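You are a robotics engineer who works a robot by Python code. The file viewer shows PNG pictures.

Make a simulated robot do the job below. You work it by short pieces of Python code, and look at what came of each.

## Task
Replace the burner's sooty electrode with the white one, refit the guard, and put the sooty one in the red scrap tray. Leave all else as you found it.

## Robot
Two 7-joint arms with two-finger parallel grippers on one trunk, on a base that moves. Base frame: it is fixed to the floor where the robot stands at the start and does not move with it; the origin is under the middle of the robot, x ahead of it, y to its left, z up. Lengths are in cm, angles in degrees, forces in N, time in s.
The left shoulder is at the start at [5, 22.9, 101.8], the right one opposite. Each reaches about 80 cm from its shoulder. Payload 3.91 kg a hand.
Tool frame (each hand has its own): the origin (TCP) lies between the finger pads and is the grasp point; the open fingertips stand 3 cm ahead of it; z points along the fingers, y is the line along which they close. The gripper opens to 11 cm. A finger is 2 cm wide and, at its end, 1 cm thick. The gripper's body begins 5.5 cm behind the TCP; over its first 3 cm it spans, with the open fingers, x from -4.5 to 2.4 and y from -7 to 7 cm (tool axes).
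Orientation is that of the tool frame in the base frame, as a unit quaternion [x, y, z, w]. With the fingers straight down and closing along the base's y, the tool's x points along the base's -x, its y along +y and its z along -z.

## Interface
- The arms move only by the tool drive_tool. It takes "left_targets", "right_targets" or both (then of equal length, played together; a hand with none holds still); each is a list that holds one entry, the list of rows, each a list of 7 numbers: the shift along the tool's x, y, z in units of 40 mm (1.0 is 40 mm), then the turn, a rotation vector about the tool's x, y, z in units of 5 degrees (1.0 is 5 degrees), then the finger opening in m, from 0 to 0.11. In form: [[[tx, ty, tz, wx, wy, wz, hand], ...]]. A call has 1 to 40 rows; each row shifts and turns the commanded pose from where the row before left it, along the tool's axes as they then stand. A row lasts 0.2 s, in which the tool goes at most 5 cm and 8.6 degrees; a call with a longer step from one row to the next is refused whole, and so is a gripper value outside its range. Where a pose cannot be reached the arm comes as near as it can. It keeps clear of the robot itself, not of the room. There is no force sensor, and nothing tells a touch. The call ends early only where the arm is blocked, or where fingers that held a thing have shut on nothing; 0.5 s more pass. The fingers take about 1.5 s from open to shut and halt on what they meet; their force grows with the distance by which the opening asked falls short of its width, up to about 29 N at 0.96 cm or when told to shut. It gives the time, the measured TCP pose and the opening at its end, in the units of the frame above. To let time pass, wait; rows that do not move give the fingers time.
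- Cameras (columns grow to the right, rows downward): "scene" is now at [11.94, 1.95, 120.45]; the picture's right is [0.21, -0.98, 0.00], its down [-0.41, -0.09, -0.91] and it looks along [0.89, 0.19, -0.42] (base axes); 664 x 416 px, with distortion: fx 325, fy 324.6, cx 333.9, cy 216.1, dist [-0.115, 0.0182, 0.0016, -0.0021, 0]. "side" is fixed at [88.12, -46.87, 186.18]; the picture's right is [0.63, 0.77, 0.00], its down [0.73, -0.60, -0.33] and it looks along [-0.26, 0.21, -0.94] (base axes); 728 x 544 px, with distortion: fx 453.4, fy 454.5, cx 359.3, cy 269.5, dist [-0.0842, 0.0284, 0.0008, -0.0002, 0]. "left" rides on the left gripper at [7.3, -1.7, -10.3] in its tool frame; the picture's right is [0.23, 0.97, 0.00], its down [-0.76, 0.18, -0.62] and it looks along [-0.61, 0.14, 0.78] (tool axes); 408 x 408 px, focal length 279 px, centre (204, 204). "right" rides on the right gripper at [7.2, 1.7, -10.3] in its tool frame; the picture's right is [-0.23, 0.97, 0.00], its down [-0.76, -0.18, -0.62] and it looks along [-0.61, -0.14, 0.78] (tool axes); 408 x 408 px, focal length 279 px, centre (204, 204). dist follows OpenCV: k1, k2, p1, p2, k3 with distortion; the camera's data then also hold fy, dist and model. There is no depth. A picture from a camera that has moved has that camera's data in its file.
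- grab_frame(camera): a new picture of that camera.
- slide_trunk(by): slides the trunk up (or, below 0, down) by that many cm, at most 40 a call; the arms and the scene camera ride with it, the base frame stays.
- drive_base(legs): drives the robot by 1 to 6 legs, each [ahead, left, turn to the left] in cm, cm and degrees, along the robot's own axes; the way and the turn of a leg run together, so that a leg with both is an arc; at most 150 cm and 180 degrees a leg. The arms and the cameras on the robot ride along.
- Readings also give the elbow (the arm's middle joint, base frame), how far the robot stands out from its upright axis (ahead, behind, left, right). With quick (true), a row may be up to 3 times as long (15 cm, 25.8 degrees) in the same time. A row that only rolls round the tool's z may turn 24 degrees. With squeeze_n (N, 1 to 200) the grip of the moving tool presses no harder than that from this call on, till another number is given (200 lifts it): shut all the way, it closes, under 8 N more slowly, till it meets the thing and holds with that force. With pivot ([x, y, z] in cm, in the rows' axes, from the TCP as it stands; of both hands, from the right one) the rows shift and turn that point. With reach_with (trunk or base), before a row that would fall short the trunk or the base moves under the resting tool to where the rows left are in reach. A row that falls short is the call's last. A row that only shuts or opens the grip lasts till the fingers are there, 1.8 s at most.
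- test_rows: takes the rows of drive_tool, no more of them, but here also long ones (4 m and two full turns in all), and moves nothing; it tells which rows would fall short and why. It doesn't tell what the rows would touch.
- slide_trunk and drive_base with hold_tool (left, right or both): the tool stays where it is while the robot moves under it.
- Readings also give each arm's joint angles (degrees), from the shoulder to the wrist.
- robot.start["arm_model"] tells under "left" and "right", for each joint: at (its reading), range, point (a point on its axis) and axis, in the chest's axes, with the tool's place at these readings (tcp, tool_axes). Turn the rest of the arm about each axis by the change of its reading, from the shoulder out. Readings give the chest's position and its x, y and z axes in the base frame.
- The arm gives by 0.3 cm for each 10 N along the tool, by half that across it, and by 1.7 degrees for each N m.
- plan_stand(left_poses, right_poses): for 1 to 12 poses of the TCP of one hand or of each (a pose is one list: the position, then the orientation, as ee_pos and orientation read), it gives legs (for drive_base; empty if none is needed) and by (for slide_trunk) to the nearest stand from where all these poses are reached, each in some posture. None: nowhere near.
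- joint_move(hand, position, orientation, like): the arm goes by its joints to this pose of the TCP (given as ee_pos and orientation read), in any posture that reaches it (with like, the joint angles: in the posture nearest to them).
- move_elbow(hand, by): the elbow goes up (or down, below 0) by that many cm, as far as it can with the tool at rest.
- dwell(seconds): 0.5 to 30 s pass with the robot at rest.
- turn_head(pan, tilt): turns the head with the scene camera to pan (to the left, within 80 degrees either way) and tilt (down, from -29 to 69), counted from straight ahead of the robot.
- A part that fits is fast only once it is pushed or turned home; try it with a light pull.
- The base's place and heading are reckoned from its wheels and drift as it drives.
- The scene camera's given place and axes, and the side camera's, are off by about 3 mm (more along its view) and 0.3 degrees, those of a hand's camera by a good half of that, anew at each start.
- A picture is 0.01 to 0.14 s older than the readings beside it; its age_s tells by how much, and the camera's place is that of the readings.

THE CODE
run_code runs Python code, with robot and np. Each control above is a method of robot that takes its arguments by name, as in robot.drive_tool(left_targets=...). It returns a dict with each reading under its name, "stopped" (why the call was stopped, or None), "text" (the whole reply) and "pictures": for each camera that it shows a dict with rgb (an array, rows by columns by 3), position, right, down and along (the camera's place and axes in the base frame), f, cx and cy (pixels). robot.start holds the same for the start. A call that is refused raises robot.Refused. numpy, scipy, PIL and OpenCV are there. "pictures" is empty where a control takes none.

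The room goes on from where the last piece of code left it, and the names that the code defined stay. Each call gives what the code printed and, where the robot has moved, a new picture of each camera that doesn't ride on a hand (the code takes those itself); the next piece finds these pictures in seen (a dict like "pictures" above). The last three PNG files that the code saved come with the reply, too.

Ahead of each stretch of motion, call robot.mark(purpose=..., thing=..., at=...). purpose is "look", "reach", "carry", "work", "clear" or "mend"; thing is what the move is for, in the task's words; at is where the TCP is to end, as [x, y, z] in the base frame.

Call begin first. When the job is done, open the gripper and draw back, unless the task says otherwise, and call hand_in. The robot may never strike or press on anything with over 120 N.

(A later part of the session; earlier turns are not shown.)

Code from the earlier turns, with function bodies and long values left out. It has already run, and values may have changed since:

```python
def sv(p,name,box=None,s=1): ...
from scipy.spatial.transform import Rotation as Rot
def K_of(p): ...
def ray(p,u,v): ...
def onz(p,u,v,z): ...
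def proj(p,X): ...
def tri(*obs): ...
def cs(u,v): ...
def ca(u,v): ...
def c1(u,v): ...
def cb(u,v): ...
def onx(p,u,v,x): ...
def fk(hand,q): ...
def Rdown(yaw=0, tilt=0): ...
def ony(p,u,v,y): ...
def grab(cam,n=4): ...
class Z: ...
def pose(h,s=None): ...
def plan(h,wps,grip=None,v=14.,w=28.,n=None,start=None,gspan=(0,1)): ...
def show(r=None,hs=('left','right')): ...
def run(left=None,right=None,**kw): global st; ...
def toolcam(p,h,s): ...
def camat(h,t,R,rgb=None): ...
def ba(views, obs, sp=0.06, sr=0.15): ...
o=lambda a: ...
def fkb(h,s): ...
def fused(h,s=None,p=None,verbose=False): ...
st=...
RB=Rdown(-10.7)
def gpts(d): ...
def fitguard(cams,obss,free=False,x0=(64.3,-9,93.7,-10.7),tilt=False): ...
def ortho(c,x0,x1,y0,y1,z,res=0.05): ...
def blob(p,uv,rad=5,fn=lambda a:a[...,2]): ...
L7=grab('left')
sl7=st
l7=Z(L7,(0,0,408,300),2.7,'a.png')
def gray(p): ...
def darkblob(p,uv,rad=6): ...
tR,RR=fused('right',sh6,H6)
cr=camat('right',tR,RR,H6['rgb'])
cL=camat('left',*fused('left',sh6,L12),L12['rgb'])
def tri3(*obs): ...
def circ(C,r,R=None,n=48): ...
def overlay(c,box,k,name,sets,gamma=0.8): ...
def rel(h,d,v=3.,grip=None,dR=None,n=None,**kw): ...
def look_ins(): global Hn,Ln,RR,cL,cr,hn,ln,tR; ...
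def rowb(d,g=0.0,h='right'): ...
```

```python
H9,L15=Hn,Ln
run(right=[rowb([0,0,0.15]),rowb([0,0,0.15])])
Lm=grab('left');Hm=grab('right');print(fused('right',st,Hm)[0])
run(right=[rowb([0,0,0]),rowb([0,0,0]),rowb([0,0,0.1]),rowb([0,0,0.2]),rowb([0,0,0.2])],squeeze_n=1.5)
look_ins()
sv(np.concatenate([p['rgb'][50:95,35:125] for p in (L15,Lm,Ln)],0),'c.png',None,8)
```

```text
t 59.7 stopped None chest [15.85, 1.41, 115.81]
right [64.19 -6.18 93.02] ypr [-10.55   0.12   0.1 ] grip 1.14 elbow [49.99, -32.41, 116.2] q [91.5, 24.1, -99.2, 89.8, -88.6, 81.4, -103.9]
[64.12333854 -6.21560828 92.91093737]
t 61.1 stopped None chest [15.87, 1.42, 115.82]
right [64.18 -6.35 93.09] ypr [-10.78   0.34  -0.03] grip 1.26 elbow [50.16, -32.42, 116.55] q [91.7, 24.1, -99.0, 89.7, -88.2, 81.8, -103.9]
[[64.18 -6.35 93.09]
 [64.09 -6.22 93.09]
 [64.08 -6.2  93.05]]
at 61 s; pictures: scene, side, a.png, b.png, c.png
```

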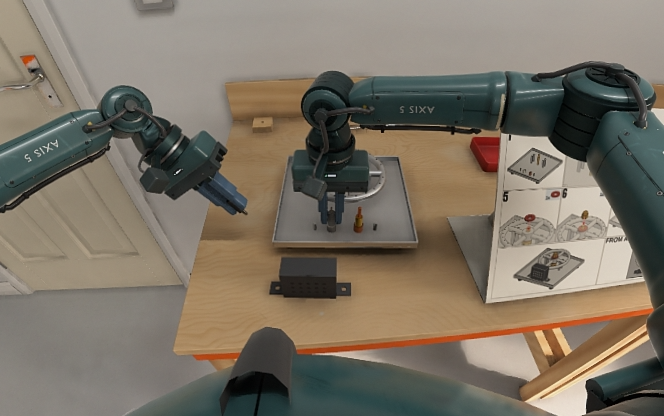

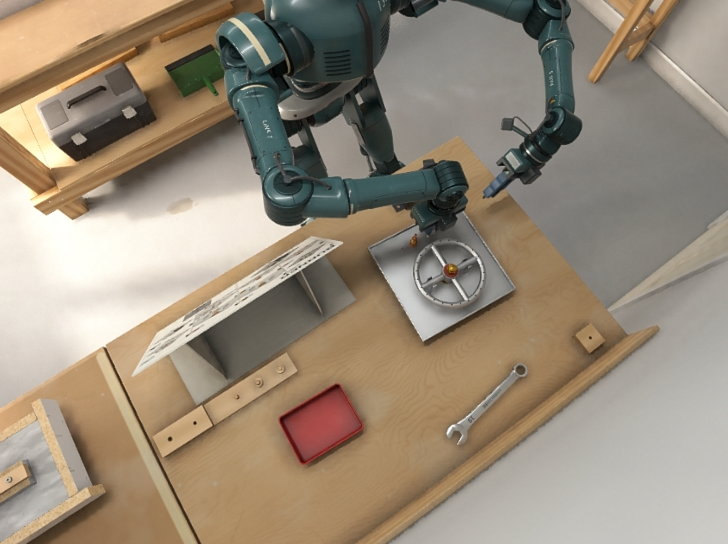

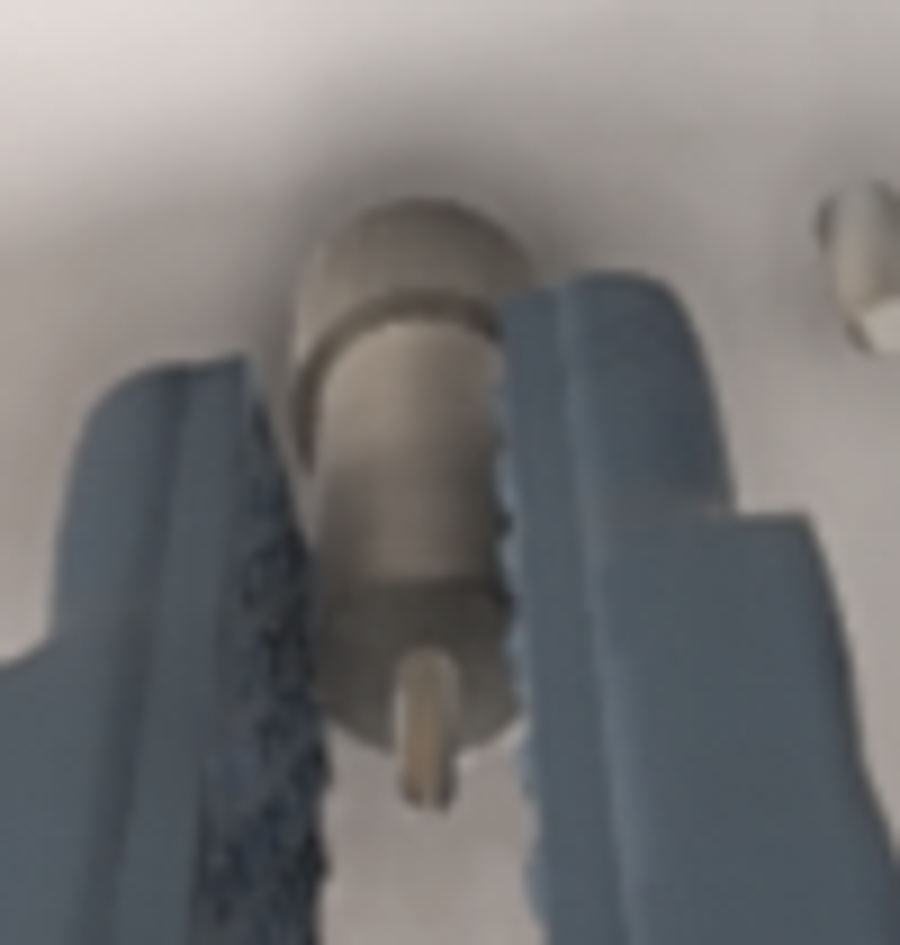

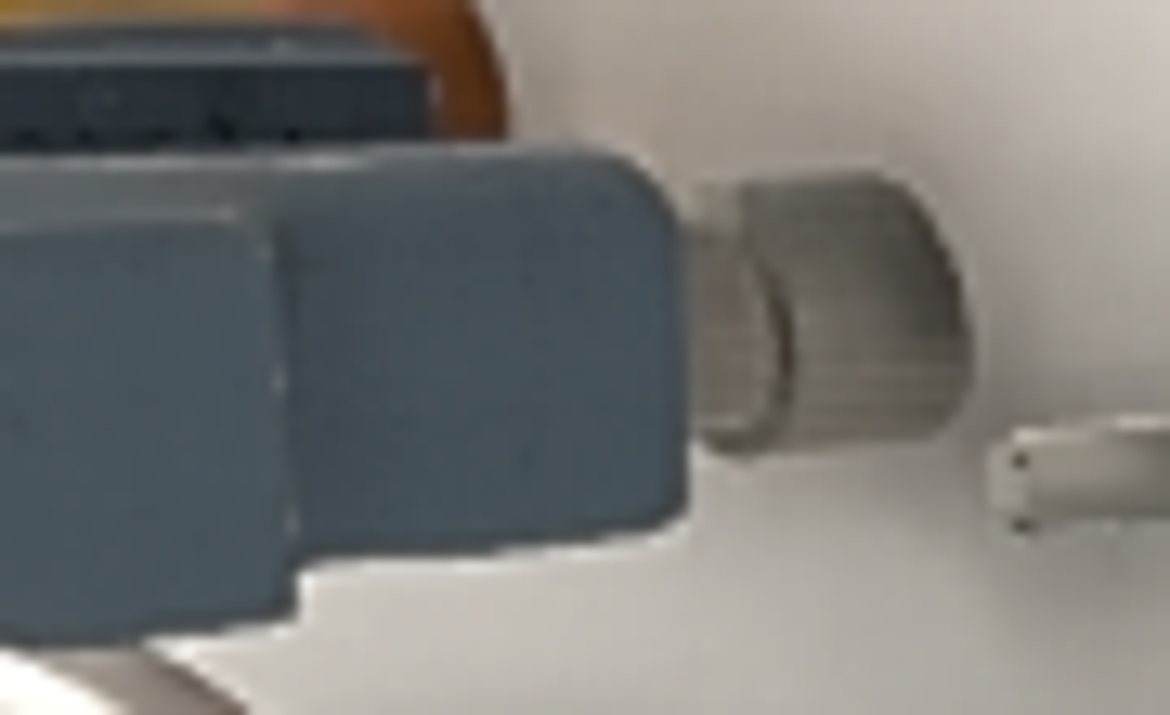

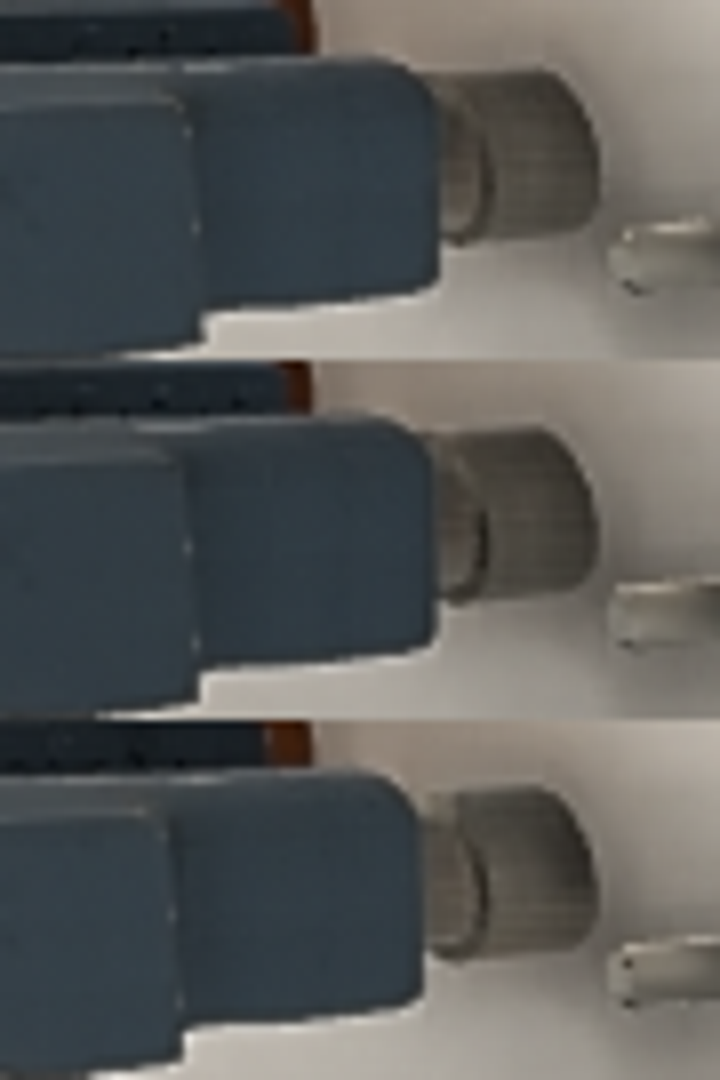

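```python
H10,L16=Hn,Ln
run(right=[rowb([0,0,0.2]),rowb([0,0,0.25]),rowb([0,0,0.2])])
look_ins()
```

```text
t 62.2 stopped None chest [15.88, 1.41, 115.82]
right [64.11 -6.19 93.68] ypr [-10.78   0.23  -0.02] grip 1.26 elbow [49.79, -32.42, 116.76] q [92.2, 24.2, -98.6, 89.8, -87.7, 82.3, -103.9]
[[64.11 -6.19 93.68]
 [64.11 -6.2  93.68]
 [64.22 -6.21 93.82]]
at 62 s; pictures: scene, side, a.png, b.png
```

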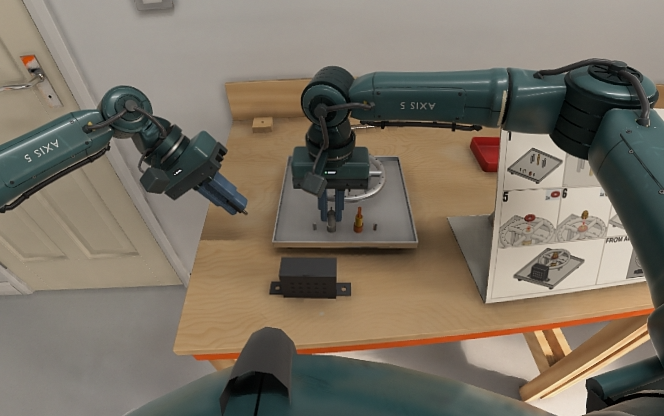

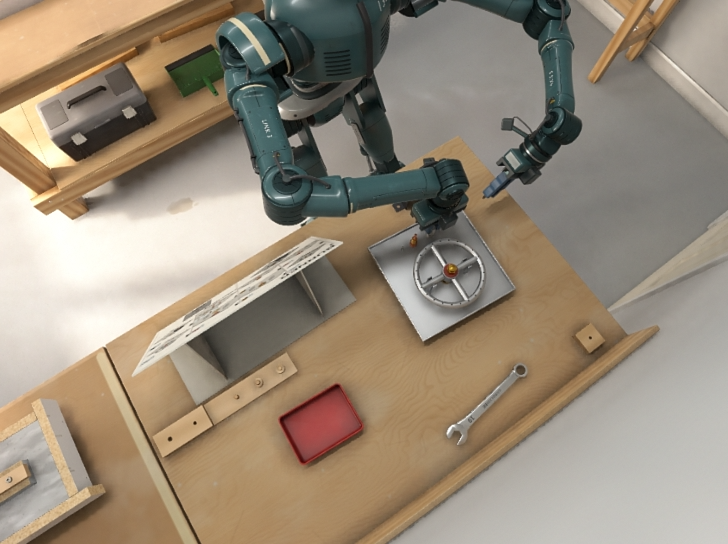

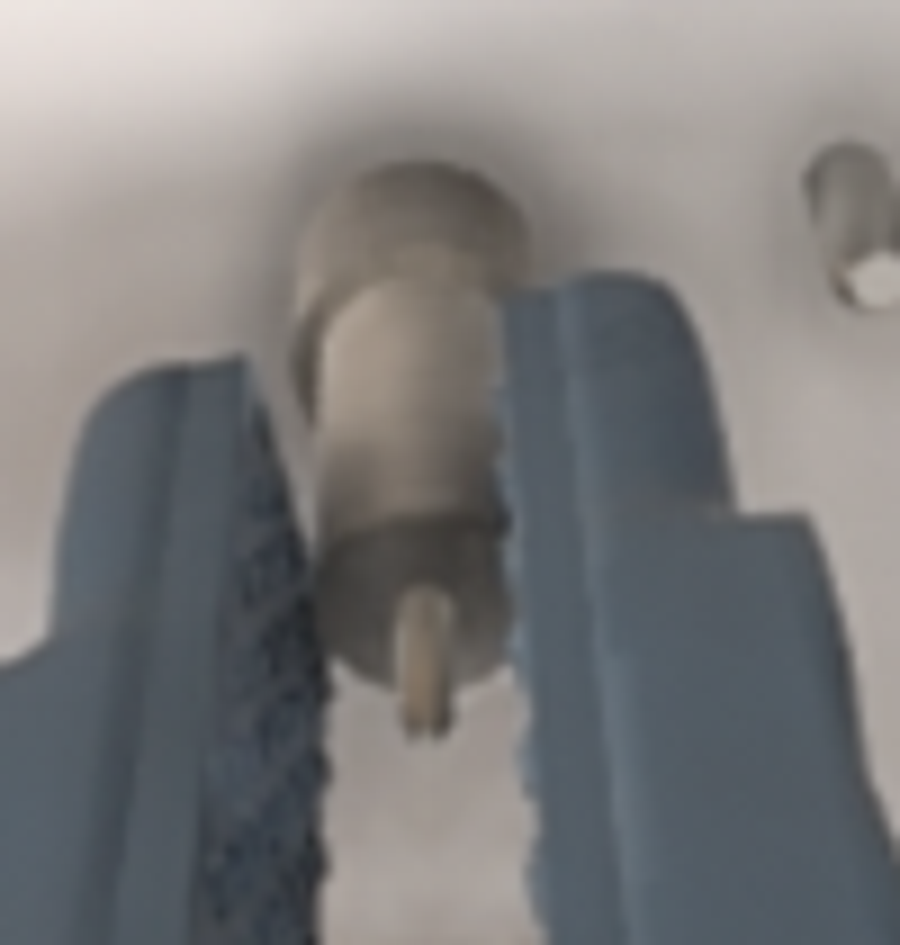

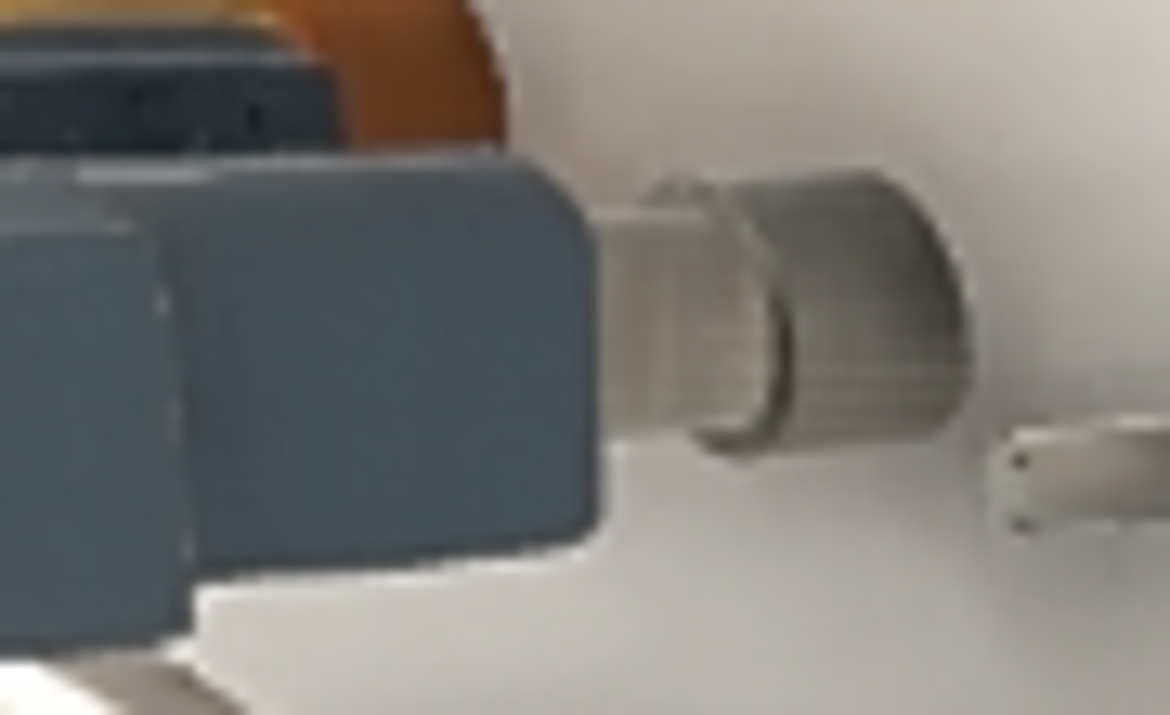

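```python
cl7=camat('left',*fused('left',sl7,L7),L7['rgb'])
ob7={n:o(l7(*uv)) for n,uv in dict(FR=(316,383),FL=(813,489),BL=(740,622),BR=(307,544),bFR=(387,250),bFL=(743,335),tFR=(273,247),tFL=(830,377)).items()}
xg7=fitguard([cl7],[ob7],x0=(54,-1,91,-11))
robot.mark(purpose='clear',thing='white electrode',at=[64.1,-6.2,97.3])
run(right=[[0,0,0,0,0,0,0.024]],squeeze_n=20)
robot.mark(purpose='reach',thing='guard',at=[54.1,-1.0,91.5])
RG=Rdown(xg7[3])
t,R=fused('right',st)
run(right=plan('right',[((t[0],t[1],97),RB),((59.5,-3.8,98),RG),((xg7[0]-0.25,xg7[1]+0.03,96),RG)],grip=0.102,v=9,start=(t,R),gspan=(0.2,1)))
H11=grab('right');sh11=st;h11=Z(H11,(40,30,360,270),3.6,'a.png',0.75)
L17=grab('left');l17=Z(L17,(0,30,135,125),8,'b.png',0.8)
print(fused('right',st,H11,1)[0])
```

```text
rms 0.44 [ 54.36  -1.06  91.1  -11.28   0.    -0.  ]
t 62.7 stopped None chest [15.86, 1.42, 115.83]
right [64.11 -6.23 93.88] ypr [-10.91  -0.34   0.03] grip 2.37 elbow [49.84, -32.34, 117.06] q [92.4, 24.3, -98.6, 90.3, -88.1, 82.2, -103.5]
t 65.3 stopped None chest [15.86, 1.41, 115.82]
right [54.2  -1.16 96.15] ypr [-10.91   0.24   0.09] grip 10.15 elbow [50.52, -31.06, 118.48] q [95.7, 21.0, -97.6, 108.1, -86.5, 83.0, -82.6]
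[[54.2  -1.16 96.15]
 [54.14 -1.12 96.01]
 [54.04 -1.19 96.11]]
[54.12409095 -1.1571656  96.09153572]
at 65 s; pictures: scene, side, a.png, b.png
```

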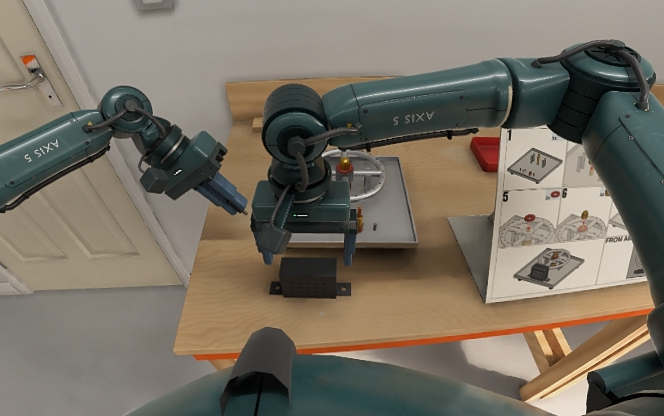

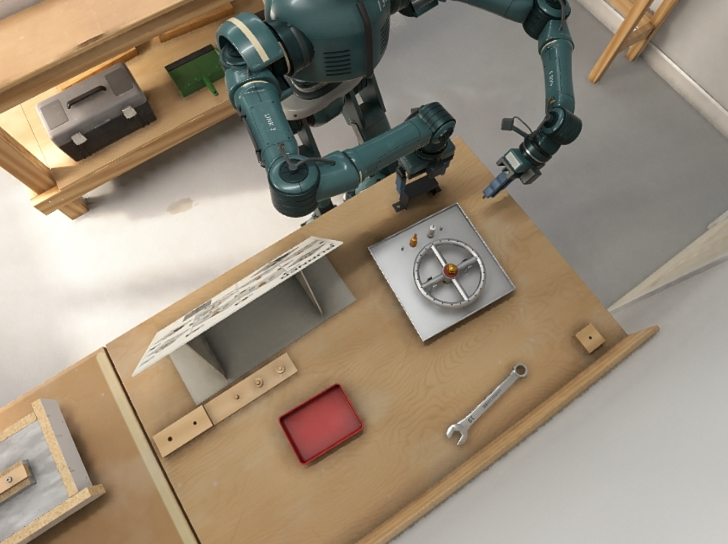

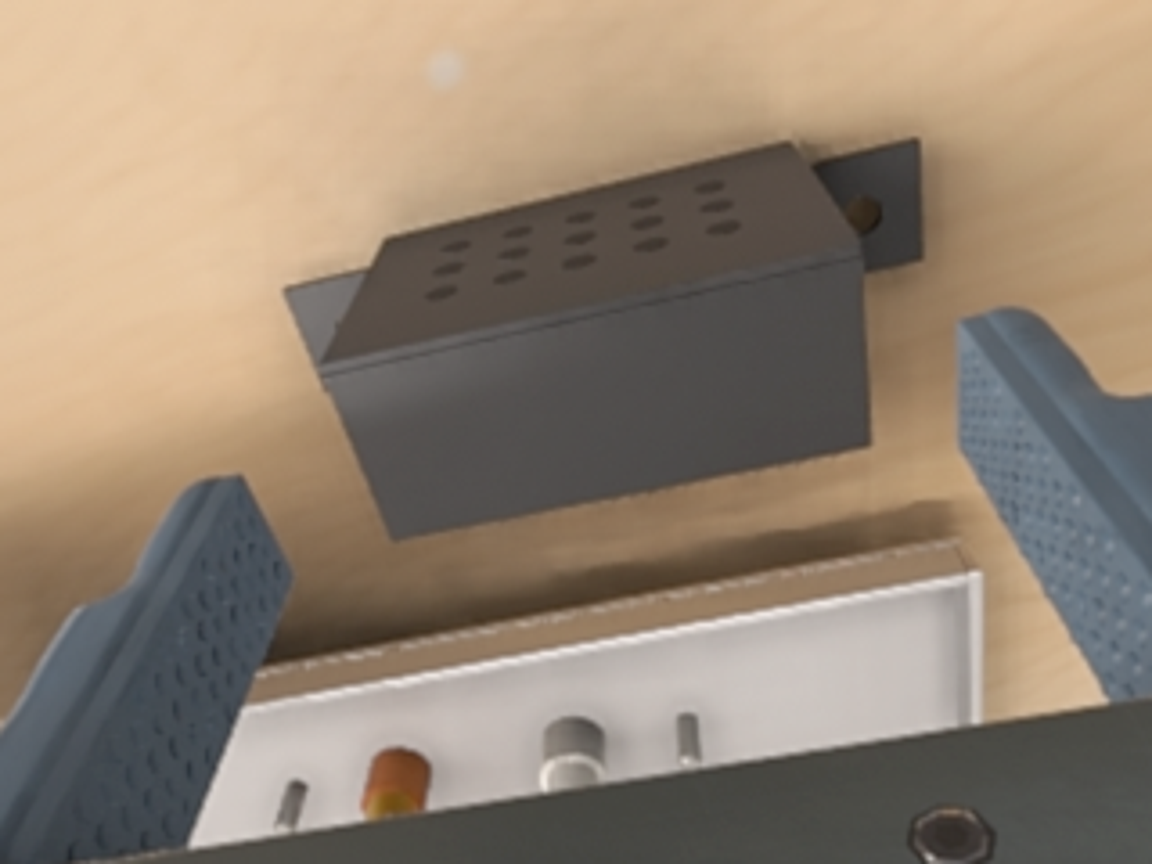

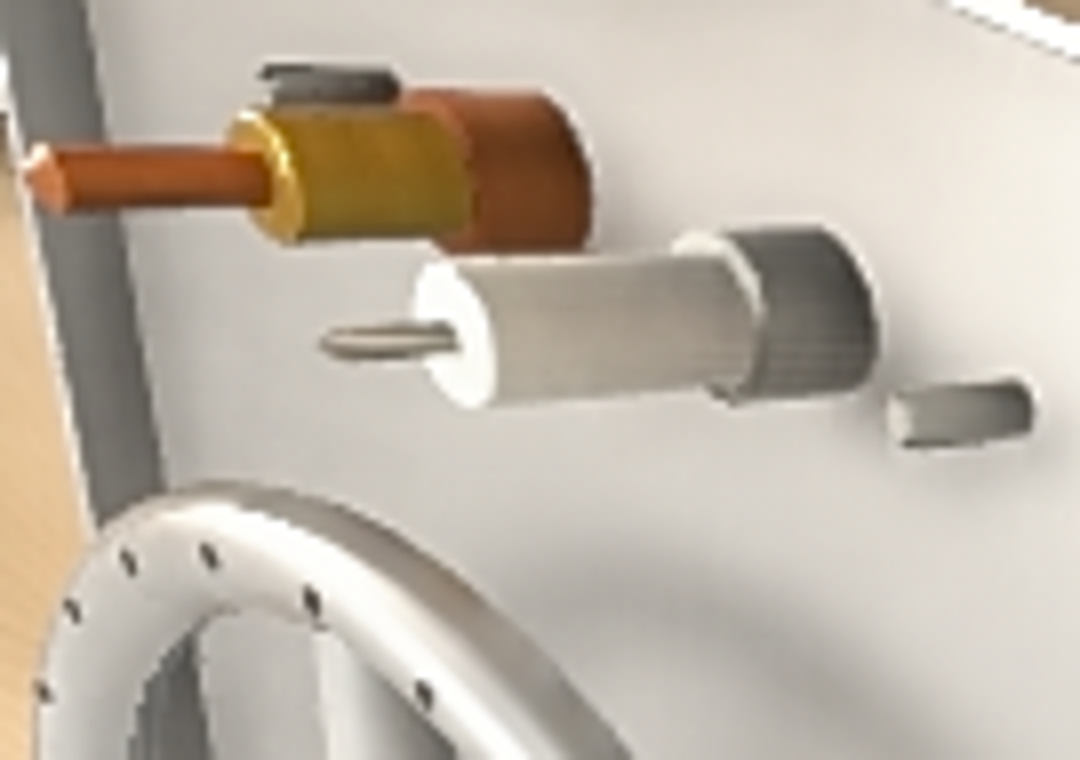

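```python
t,R=fused('right',sh11,H11);ch11=camat('right',t,R,H11['rgb'])
ob11={n:o(h11(*uv)) for n,uv in dict(FR=(319,373),FL=(862,253),BL=(872,444),BR=(394,541),bFR=(385,239),bFL=(793,140),tFR=(283,289),tFL=(919,138),tBL=(923,260)).items()}
xg11=fitguard([ch11],[ob11],x0=(54,-1,91,-11))
RG=Rdown(xg11[3]);tg=xg11[:3]+RG.apply([-0.05,0,-0.55]);print(tg)
if np.linalg.norm(tg[:2]-t[:2])<0.6:
    run(right=plan('right',[(tg,RG)],grip=0.093,v=6,start=(t,R)))
    run(right=[[0,0,0,0,0,0,0.0]],squeeze_n=20)
    H12=grab('right');sh12=st;h12=Z(H12,(40,30,360,270),3.6,'a.png',0.75)
    print(fused('right',st,H12,1)[0])
```

```text
rms 0.43 [ 54.09  -1.01  91.53 -11.27   0.    -0.  ]
[54.13787439 -1.02470879 92.084727  ]
t 66.8 stopped None chest [15.86, 1.41, 115.82]
right [54.05 -1.08 91.96] ypr [-11.36   0.35   0.08] grip 9.45 elbow [50.37, -30.59, 116.46] q [91.7, 20.2, -100.8, 107.3, -91.3, 79.7, -81.6]
t 68.1 stopped None chest [15.86, 1.42, 115.82]
right [54.06 -1.08 91.96] ypr [-11.36   0.35   0.08] grip 8.4 elbow [50.37, -30.59, 116.46] q [91.7, 20.2, -100.8, 107.2, -91.3, 79.7, -81.6]
[[54.06 -1.08 91.96]
 [54.11 -0.97 91.95]
 [53.99 -0.97 91.89]]
[54.0548295  -1.00681879 91.93411828]
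at 68 s; pictures: scene, side, a.png
```

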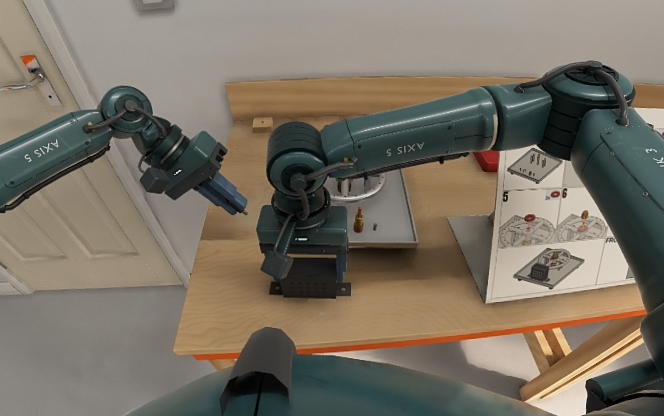

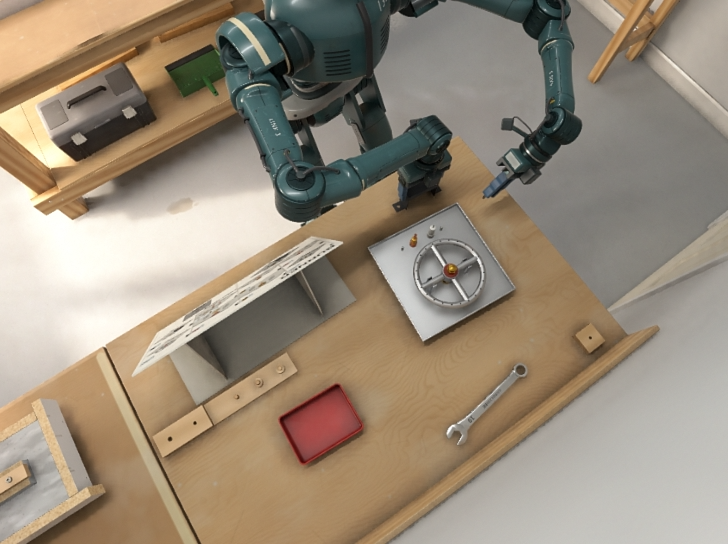

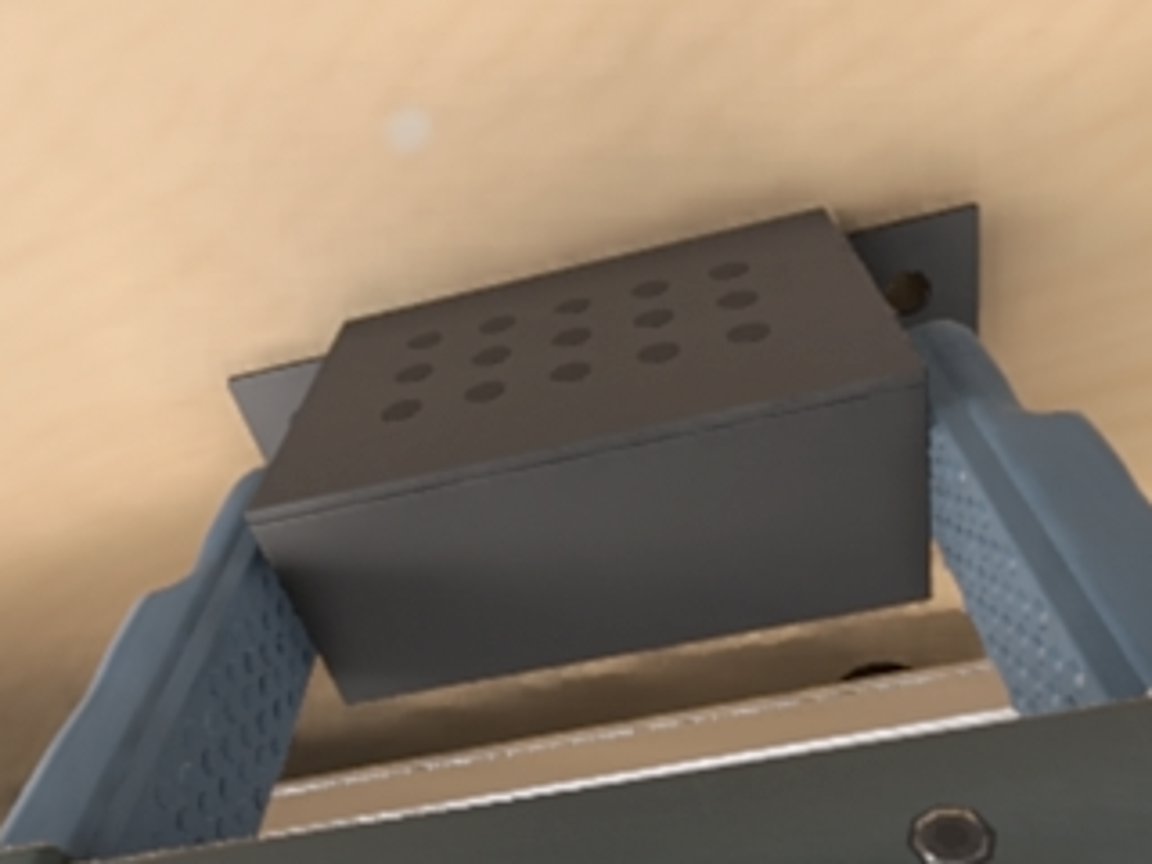

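```python
t,R=fused('right',sh12,H12);ch12=camat('right',t,R,H12['rgb'])
ob12={n:o(h12(*uv)) for n,uv in dict(FR=(243,518),FL=(926,375),BL=(932,597),BR=(349,706),bFR=(344,321),bFL=(824,207),tFR=(226,379),tFL=(977,203),hL=(907,293)).items()}
xg12=fitguard([ch12],[ob12],x0=(54,-1,91,-11))
goff=R.inv().apply(xg12[:3]-t);gR=R.inv()*Rot.from_euler('z',xg12[3],degrees=True);print(goff)
RF=Rot.from_euler('z',-10.85,degrees=True)*gR.inv()
TF=np.array([63.88,-8.63,93.88])-RF.apply(goff);print(TF,(RF*Rdown(0).inv()).as_euler('ZYX',degrees=True))
robot.mark(purpose='carry',thing='guard',at=[float(x) for x in TF])
run(right=plan('right',[((54.3,-1.2,97),R),((57.5,-3.7,101.3),RF),((TF[0],TF[1],101.6),RF)],v=11,start=(t,R)))
H13=grab('right');sh13=st;h13=Z(H13,(40,0,360,240),3.6,'a.png',0.75)
L18=grab('left');l18=Z(L18,(0,20,150,125),7,'b.png',0.8)
S10=grab('scene');s10=Z(S10,(295,140,395,250),9,'c.png',0.75)
print(fused('right',st,H13,1)[0])
```

```text
rms 0.54 [ 54.08  -0.99  91.49 -11.29   0.    -0.  ]
[-0.02141866  0.02398595  0.4473907 ]
[63.8561686  -8.65019885 94.32745569] [-10.97822423   0.23946786   0.04887264]
t 70.8 stopped None chest [15.87, 1.42, 115.78]
right [ 63.86  -8.61 101.86] ypr [-11.02   0.35   0.08] grip 8.4 elbow [48.68, -34.21, 120.41] q [99.5, 28.5, -94.1, 92.1, -81.4, 90.2, -105.8]
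[[ 63.86  -8.61 101.86]
 [ 63.85  -8.62 101.66]
 [ 63.75  -8.52 101.81]]
[ 63.82159174  -8.58135948 101.77529135]
at 71 s; pictures: scene, side, a.png, b.png, c.png
```

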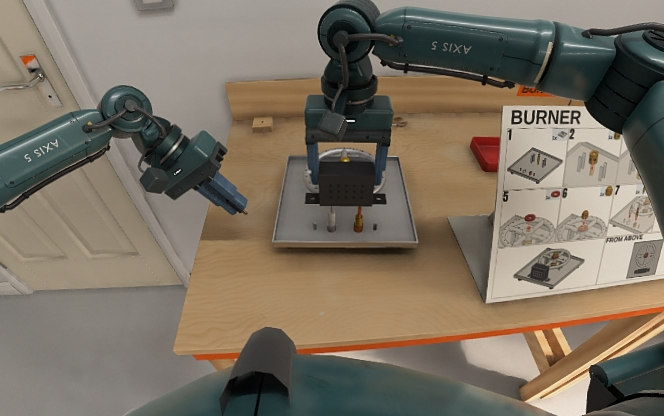

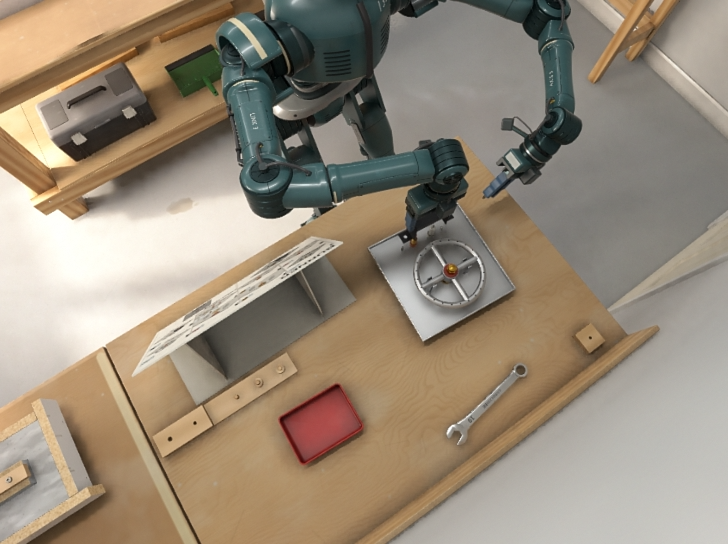

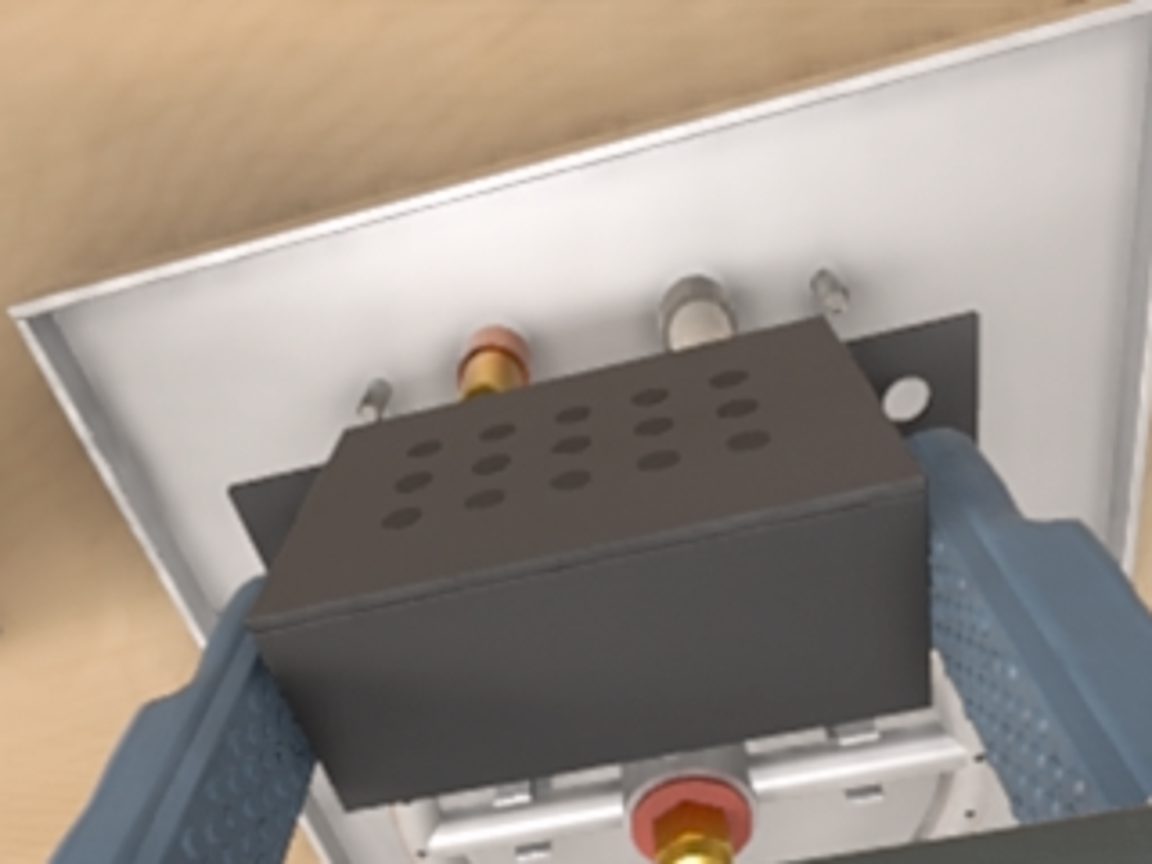

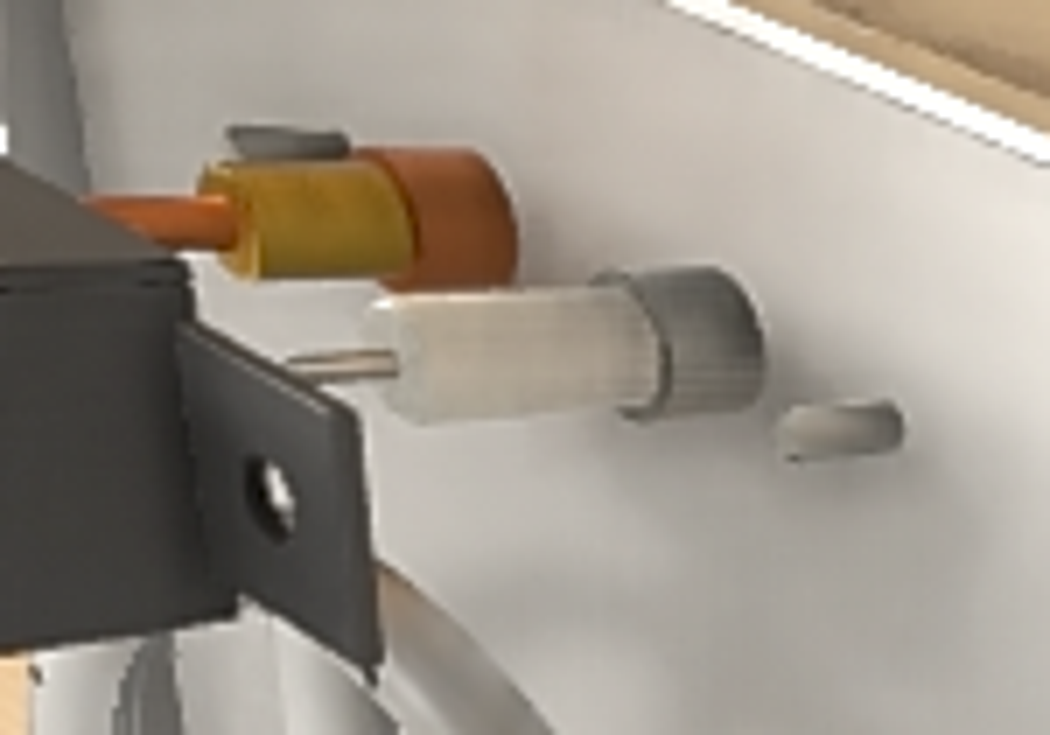

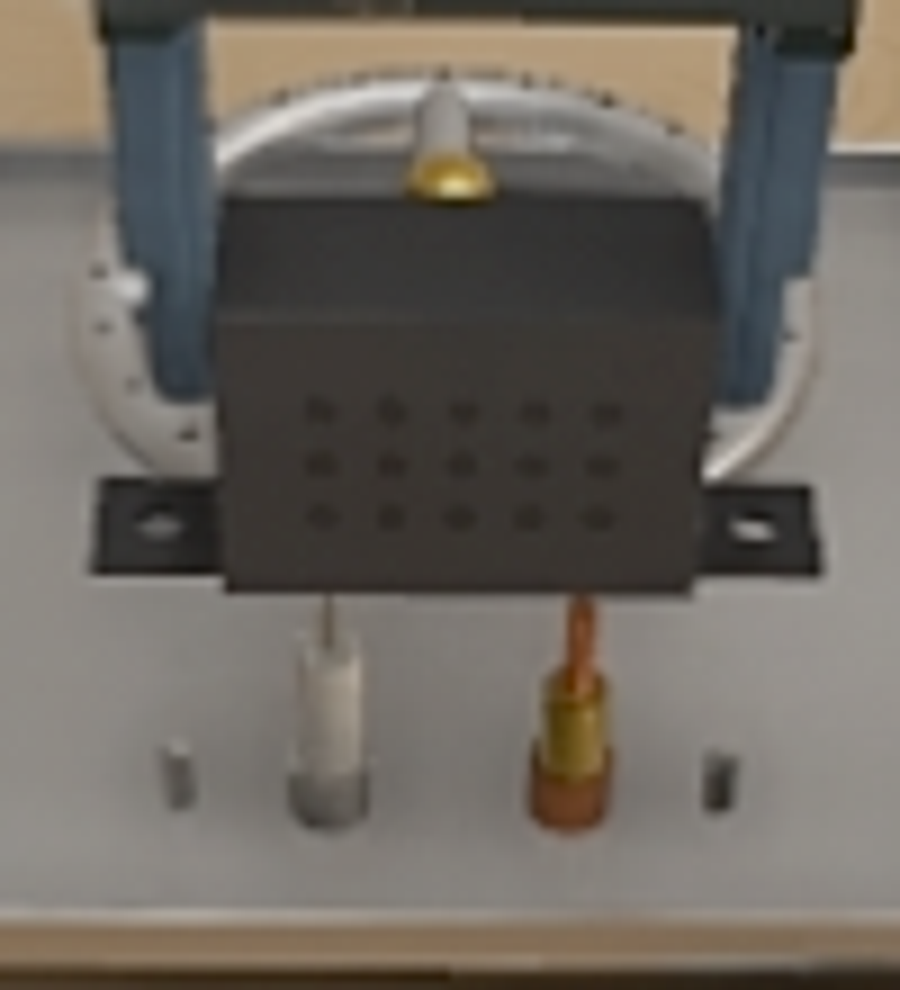

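```python
t,R=fused('right',sh13,H13);ch13=camat('right',t,R,H13['rgb'])
pL=tri3((ch13,*o(h13(837,299))),(cL,*o(l18(790,432))));hL=tri3((ch13,*o(h13(906,399))),(cL,*o(l18(279,496))))
print('pinL',pL,'holeL',hL,pL-hL)
a=onz(ch13,*o(h13(837,299)),89.1);b=onz(ch13,*o(h13(368,412)),89.1);print(a,b,(a+b)/2,np.linalg.norm(a-b),np.degrees(np.arctan2(-(a-b)[0],(a-b)[1])))
a2=onz(ch13,*o(h13(824,280)),87.45);b2=onz(ch13,*o(h13(380,390)),87.45);print(a2,b2,(a2+b2)/2,np.degrees(np.arctan2(-(a2-b2)[0],(a2-b2)[1])))
a2=onz(ch13,*o(h13(1150,10)),88.7);b2=onz(ch13,*o(h13(20,318)),88.7);print('rim yaw',np.degrees(np.arctan2(-(a2-b2)[0],(a2-b2)[1])))
print('guard',t+R.apply(goff),(R*gR).as_euler('ZYX',degrees=True))
```

```text
pinL [64.896694   -3.23174041 88.80432949] holeL [64.94459654 -3.20657655 94.8228576 ] [-0.04790254 -0.02516386 -6.01852811]
[64.77567265 -3.26183601 89.1       ] [ 62.74391446 -13.90019985  89.1       ] [63.75979355 -8.58101793 89.1       ] 10.830642935901336 -10.81237666418297
[64.80050164 -3.25237056 87.45      ] [ 62.79979245 -13.92957666  87.45      ] [63.80014704 -8.59097361 87.45      ] -10.613087355973867
rim yaw -10.677021175467221
guard [ 63.84506617  -8.56111633 101.32781879] [-1.08318104e+01  4.49724244e-02 -3.81508717e-03]
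at 71 s; pictures: none, as the robot has not moved
```

```python
rel('right',[-0.04,-0.025,-5.5],v=5,dR=Rot.from_euler('z',0.12,degrees=True))
def look_g():
    global Hn,Ln,hn,ln,Sn,sn,cr,tR,RR
    Hn=grab('right');Ln=grab('left');Sn=grab('scene')
    tR,RR=fused('right',st,Hn,1);cr=camat('right',tR,RR,Hn['rgb'])
    hn=Z(Hn,(255,70,335,140),12,'a.png',0.7);ln=Z(Ln,(75,40,155,115),12,'b.png',0.7);sn=Z(Sn,(300,180,390,245),13,'c.png',0.7)
look_g()
```

```text
t 72.8 stopped None chest [15.87, 1.41, 115.78]
right [63.94 -8.65 96.1 ] ypr [-11.02   0.35   0.08] grip 8.4 elbow [48.75, -34.62, 117.93] q [94.2, 28.7, -96.8, 92.9, -86.3, 85.1, -105.3]
[[63.94 -8.65 96.1 ]
 [63.84 -8.69 96.13]
 [63.81 -8.62 96.24]]
at 73 s; pictures: scene, side, a.png, b.png, c.png
```

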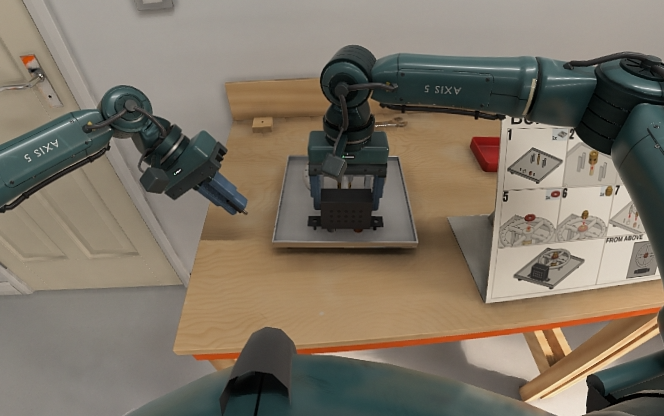

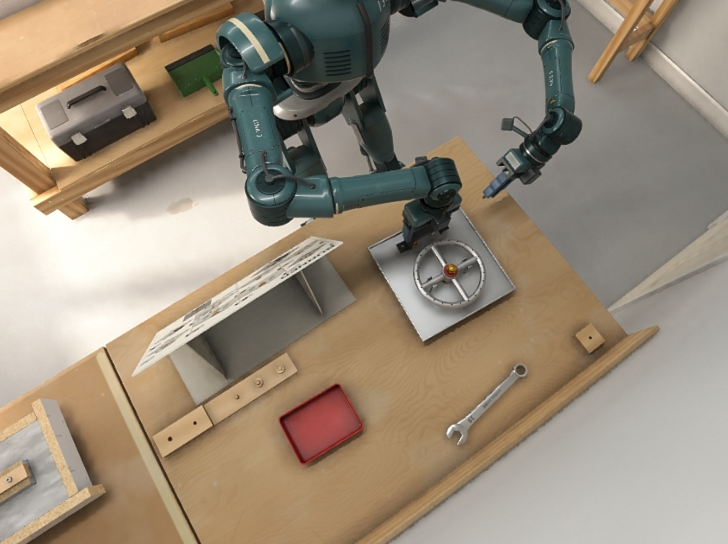

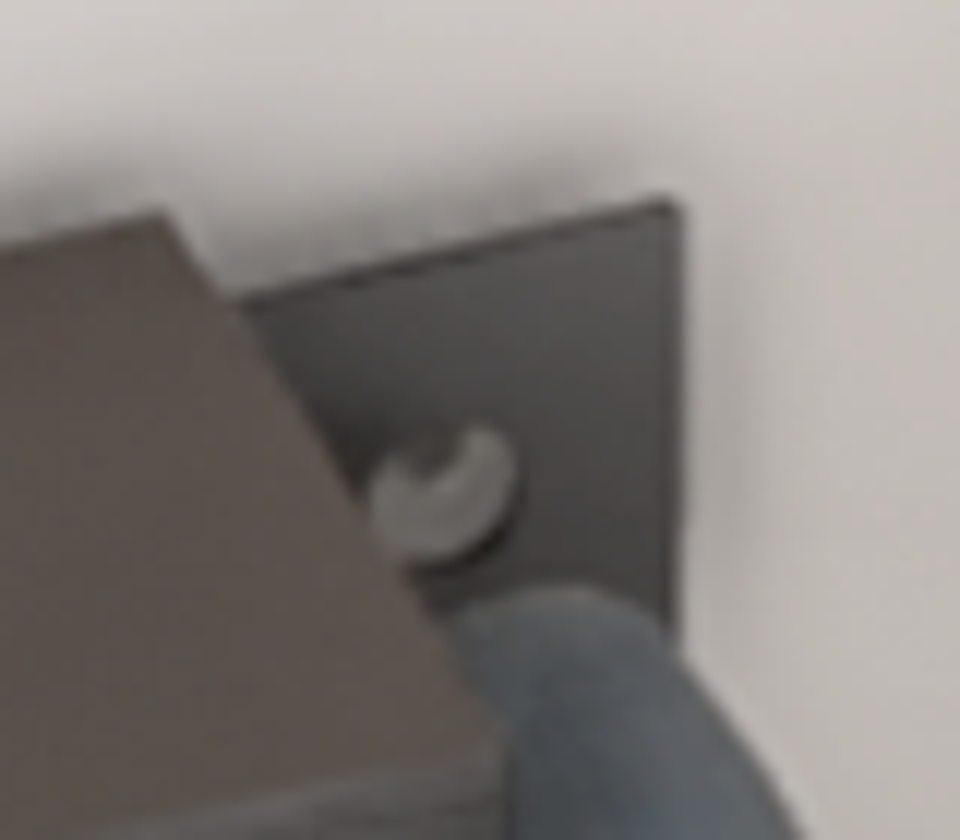

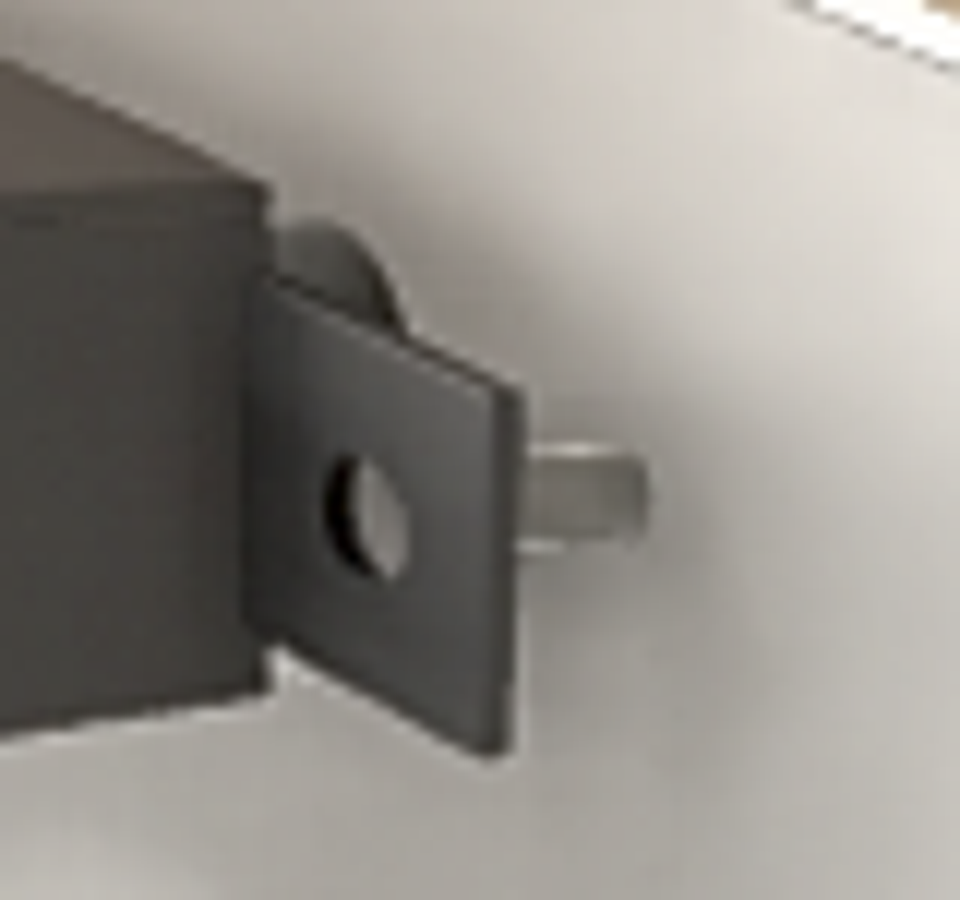

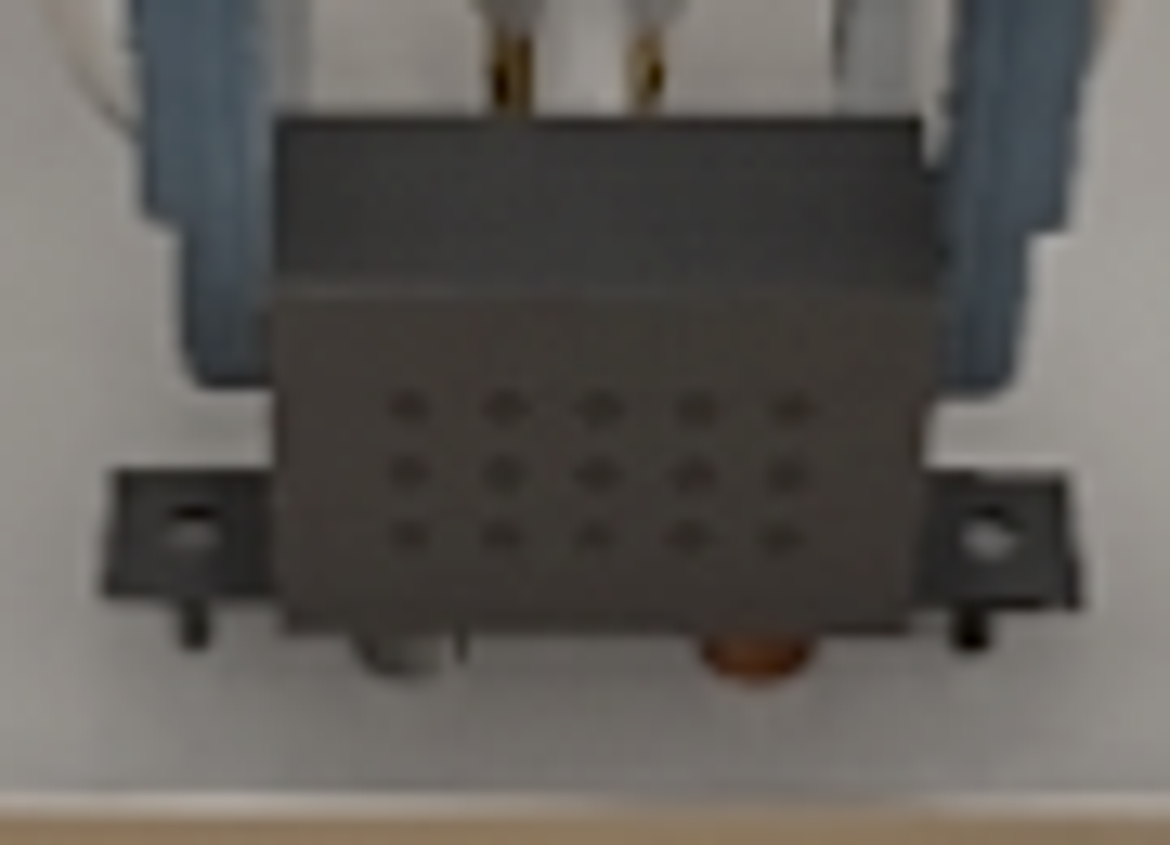

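```python
robot.mark(purpose='work',thing='guard',at=[63.85,-8.65,94.3])
run(right=[rowb([-0.02,0,-0.15])]+[rowb([0,0,-d]) for d in (0.2,0.25,0.35,0.4,0.35,0.25,0.15)])
look_g()
print(onz(*sn(283,700),87.75))
```

```text
t 74.7 stopped None chest [15.87, 1.46, 116.14]
right [64.   -8.7  94.24] ypr [-11.02   0.35   0.08] grip 8.4 elbow [49.06, -34.74, 116.82] q [92.2, 28.4, -98.1, 92.4, -88.1, 82.9, -105.4]
[[64.   -8.7  94.24]
 [63.95 -8.62 94.29]
 [63.88 -8.65 94.34]]
[64.52588973 -4.40110286 87.75      ]
at 75 s; pictures: scene, side, a.png, b.png, c.png
```

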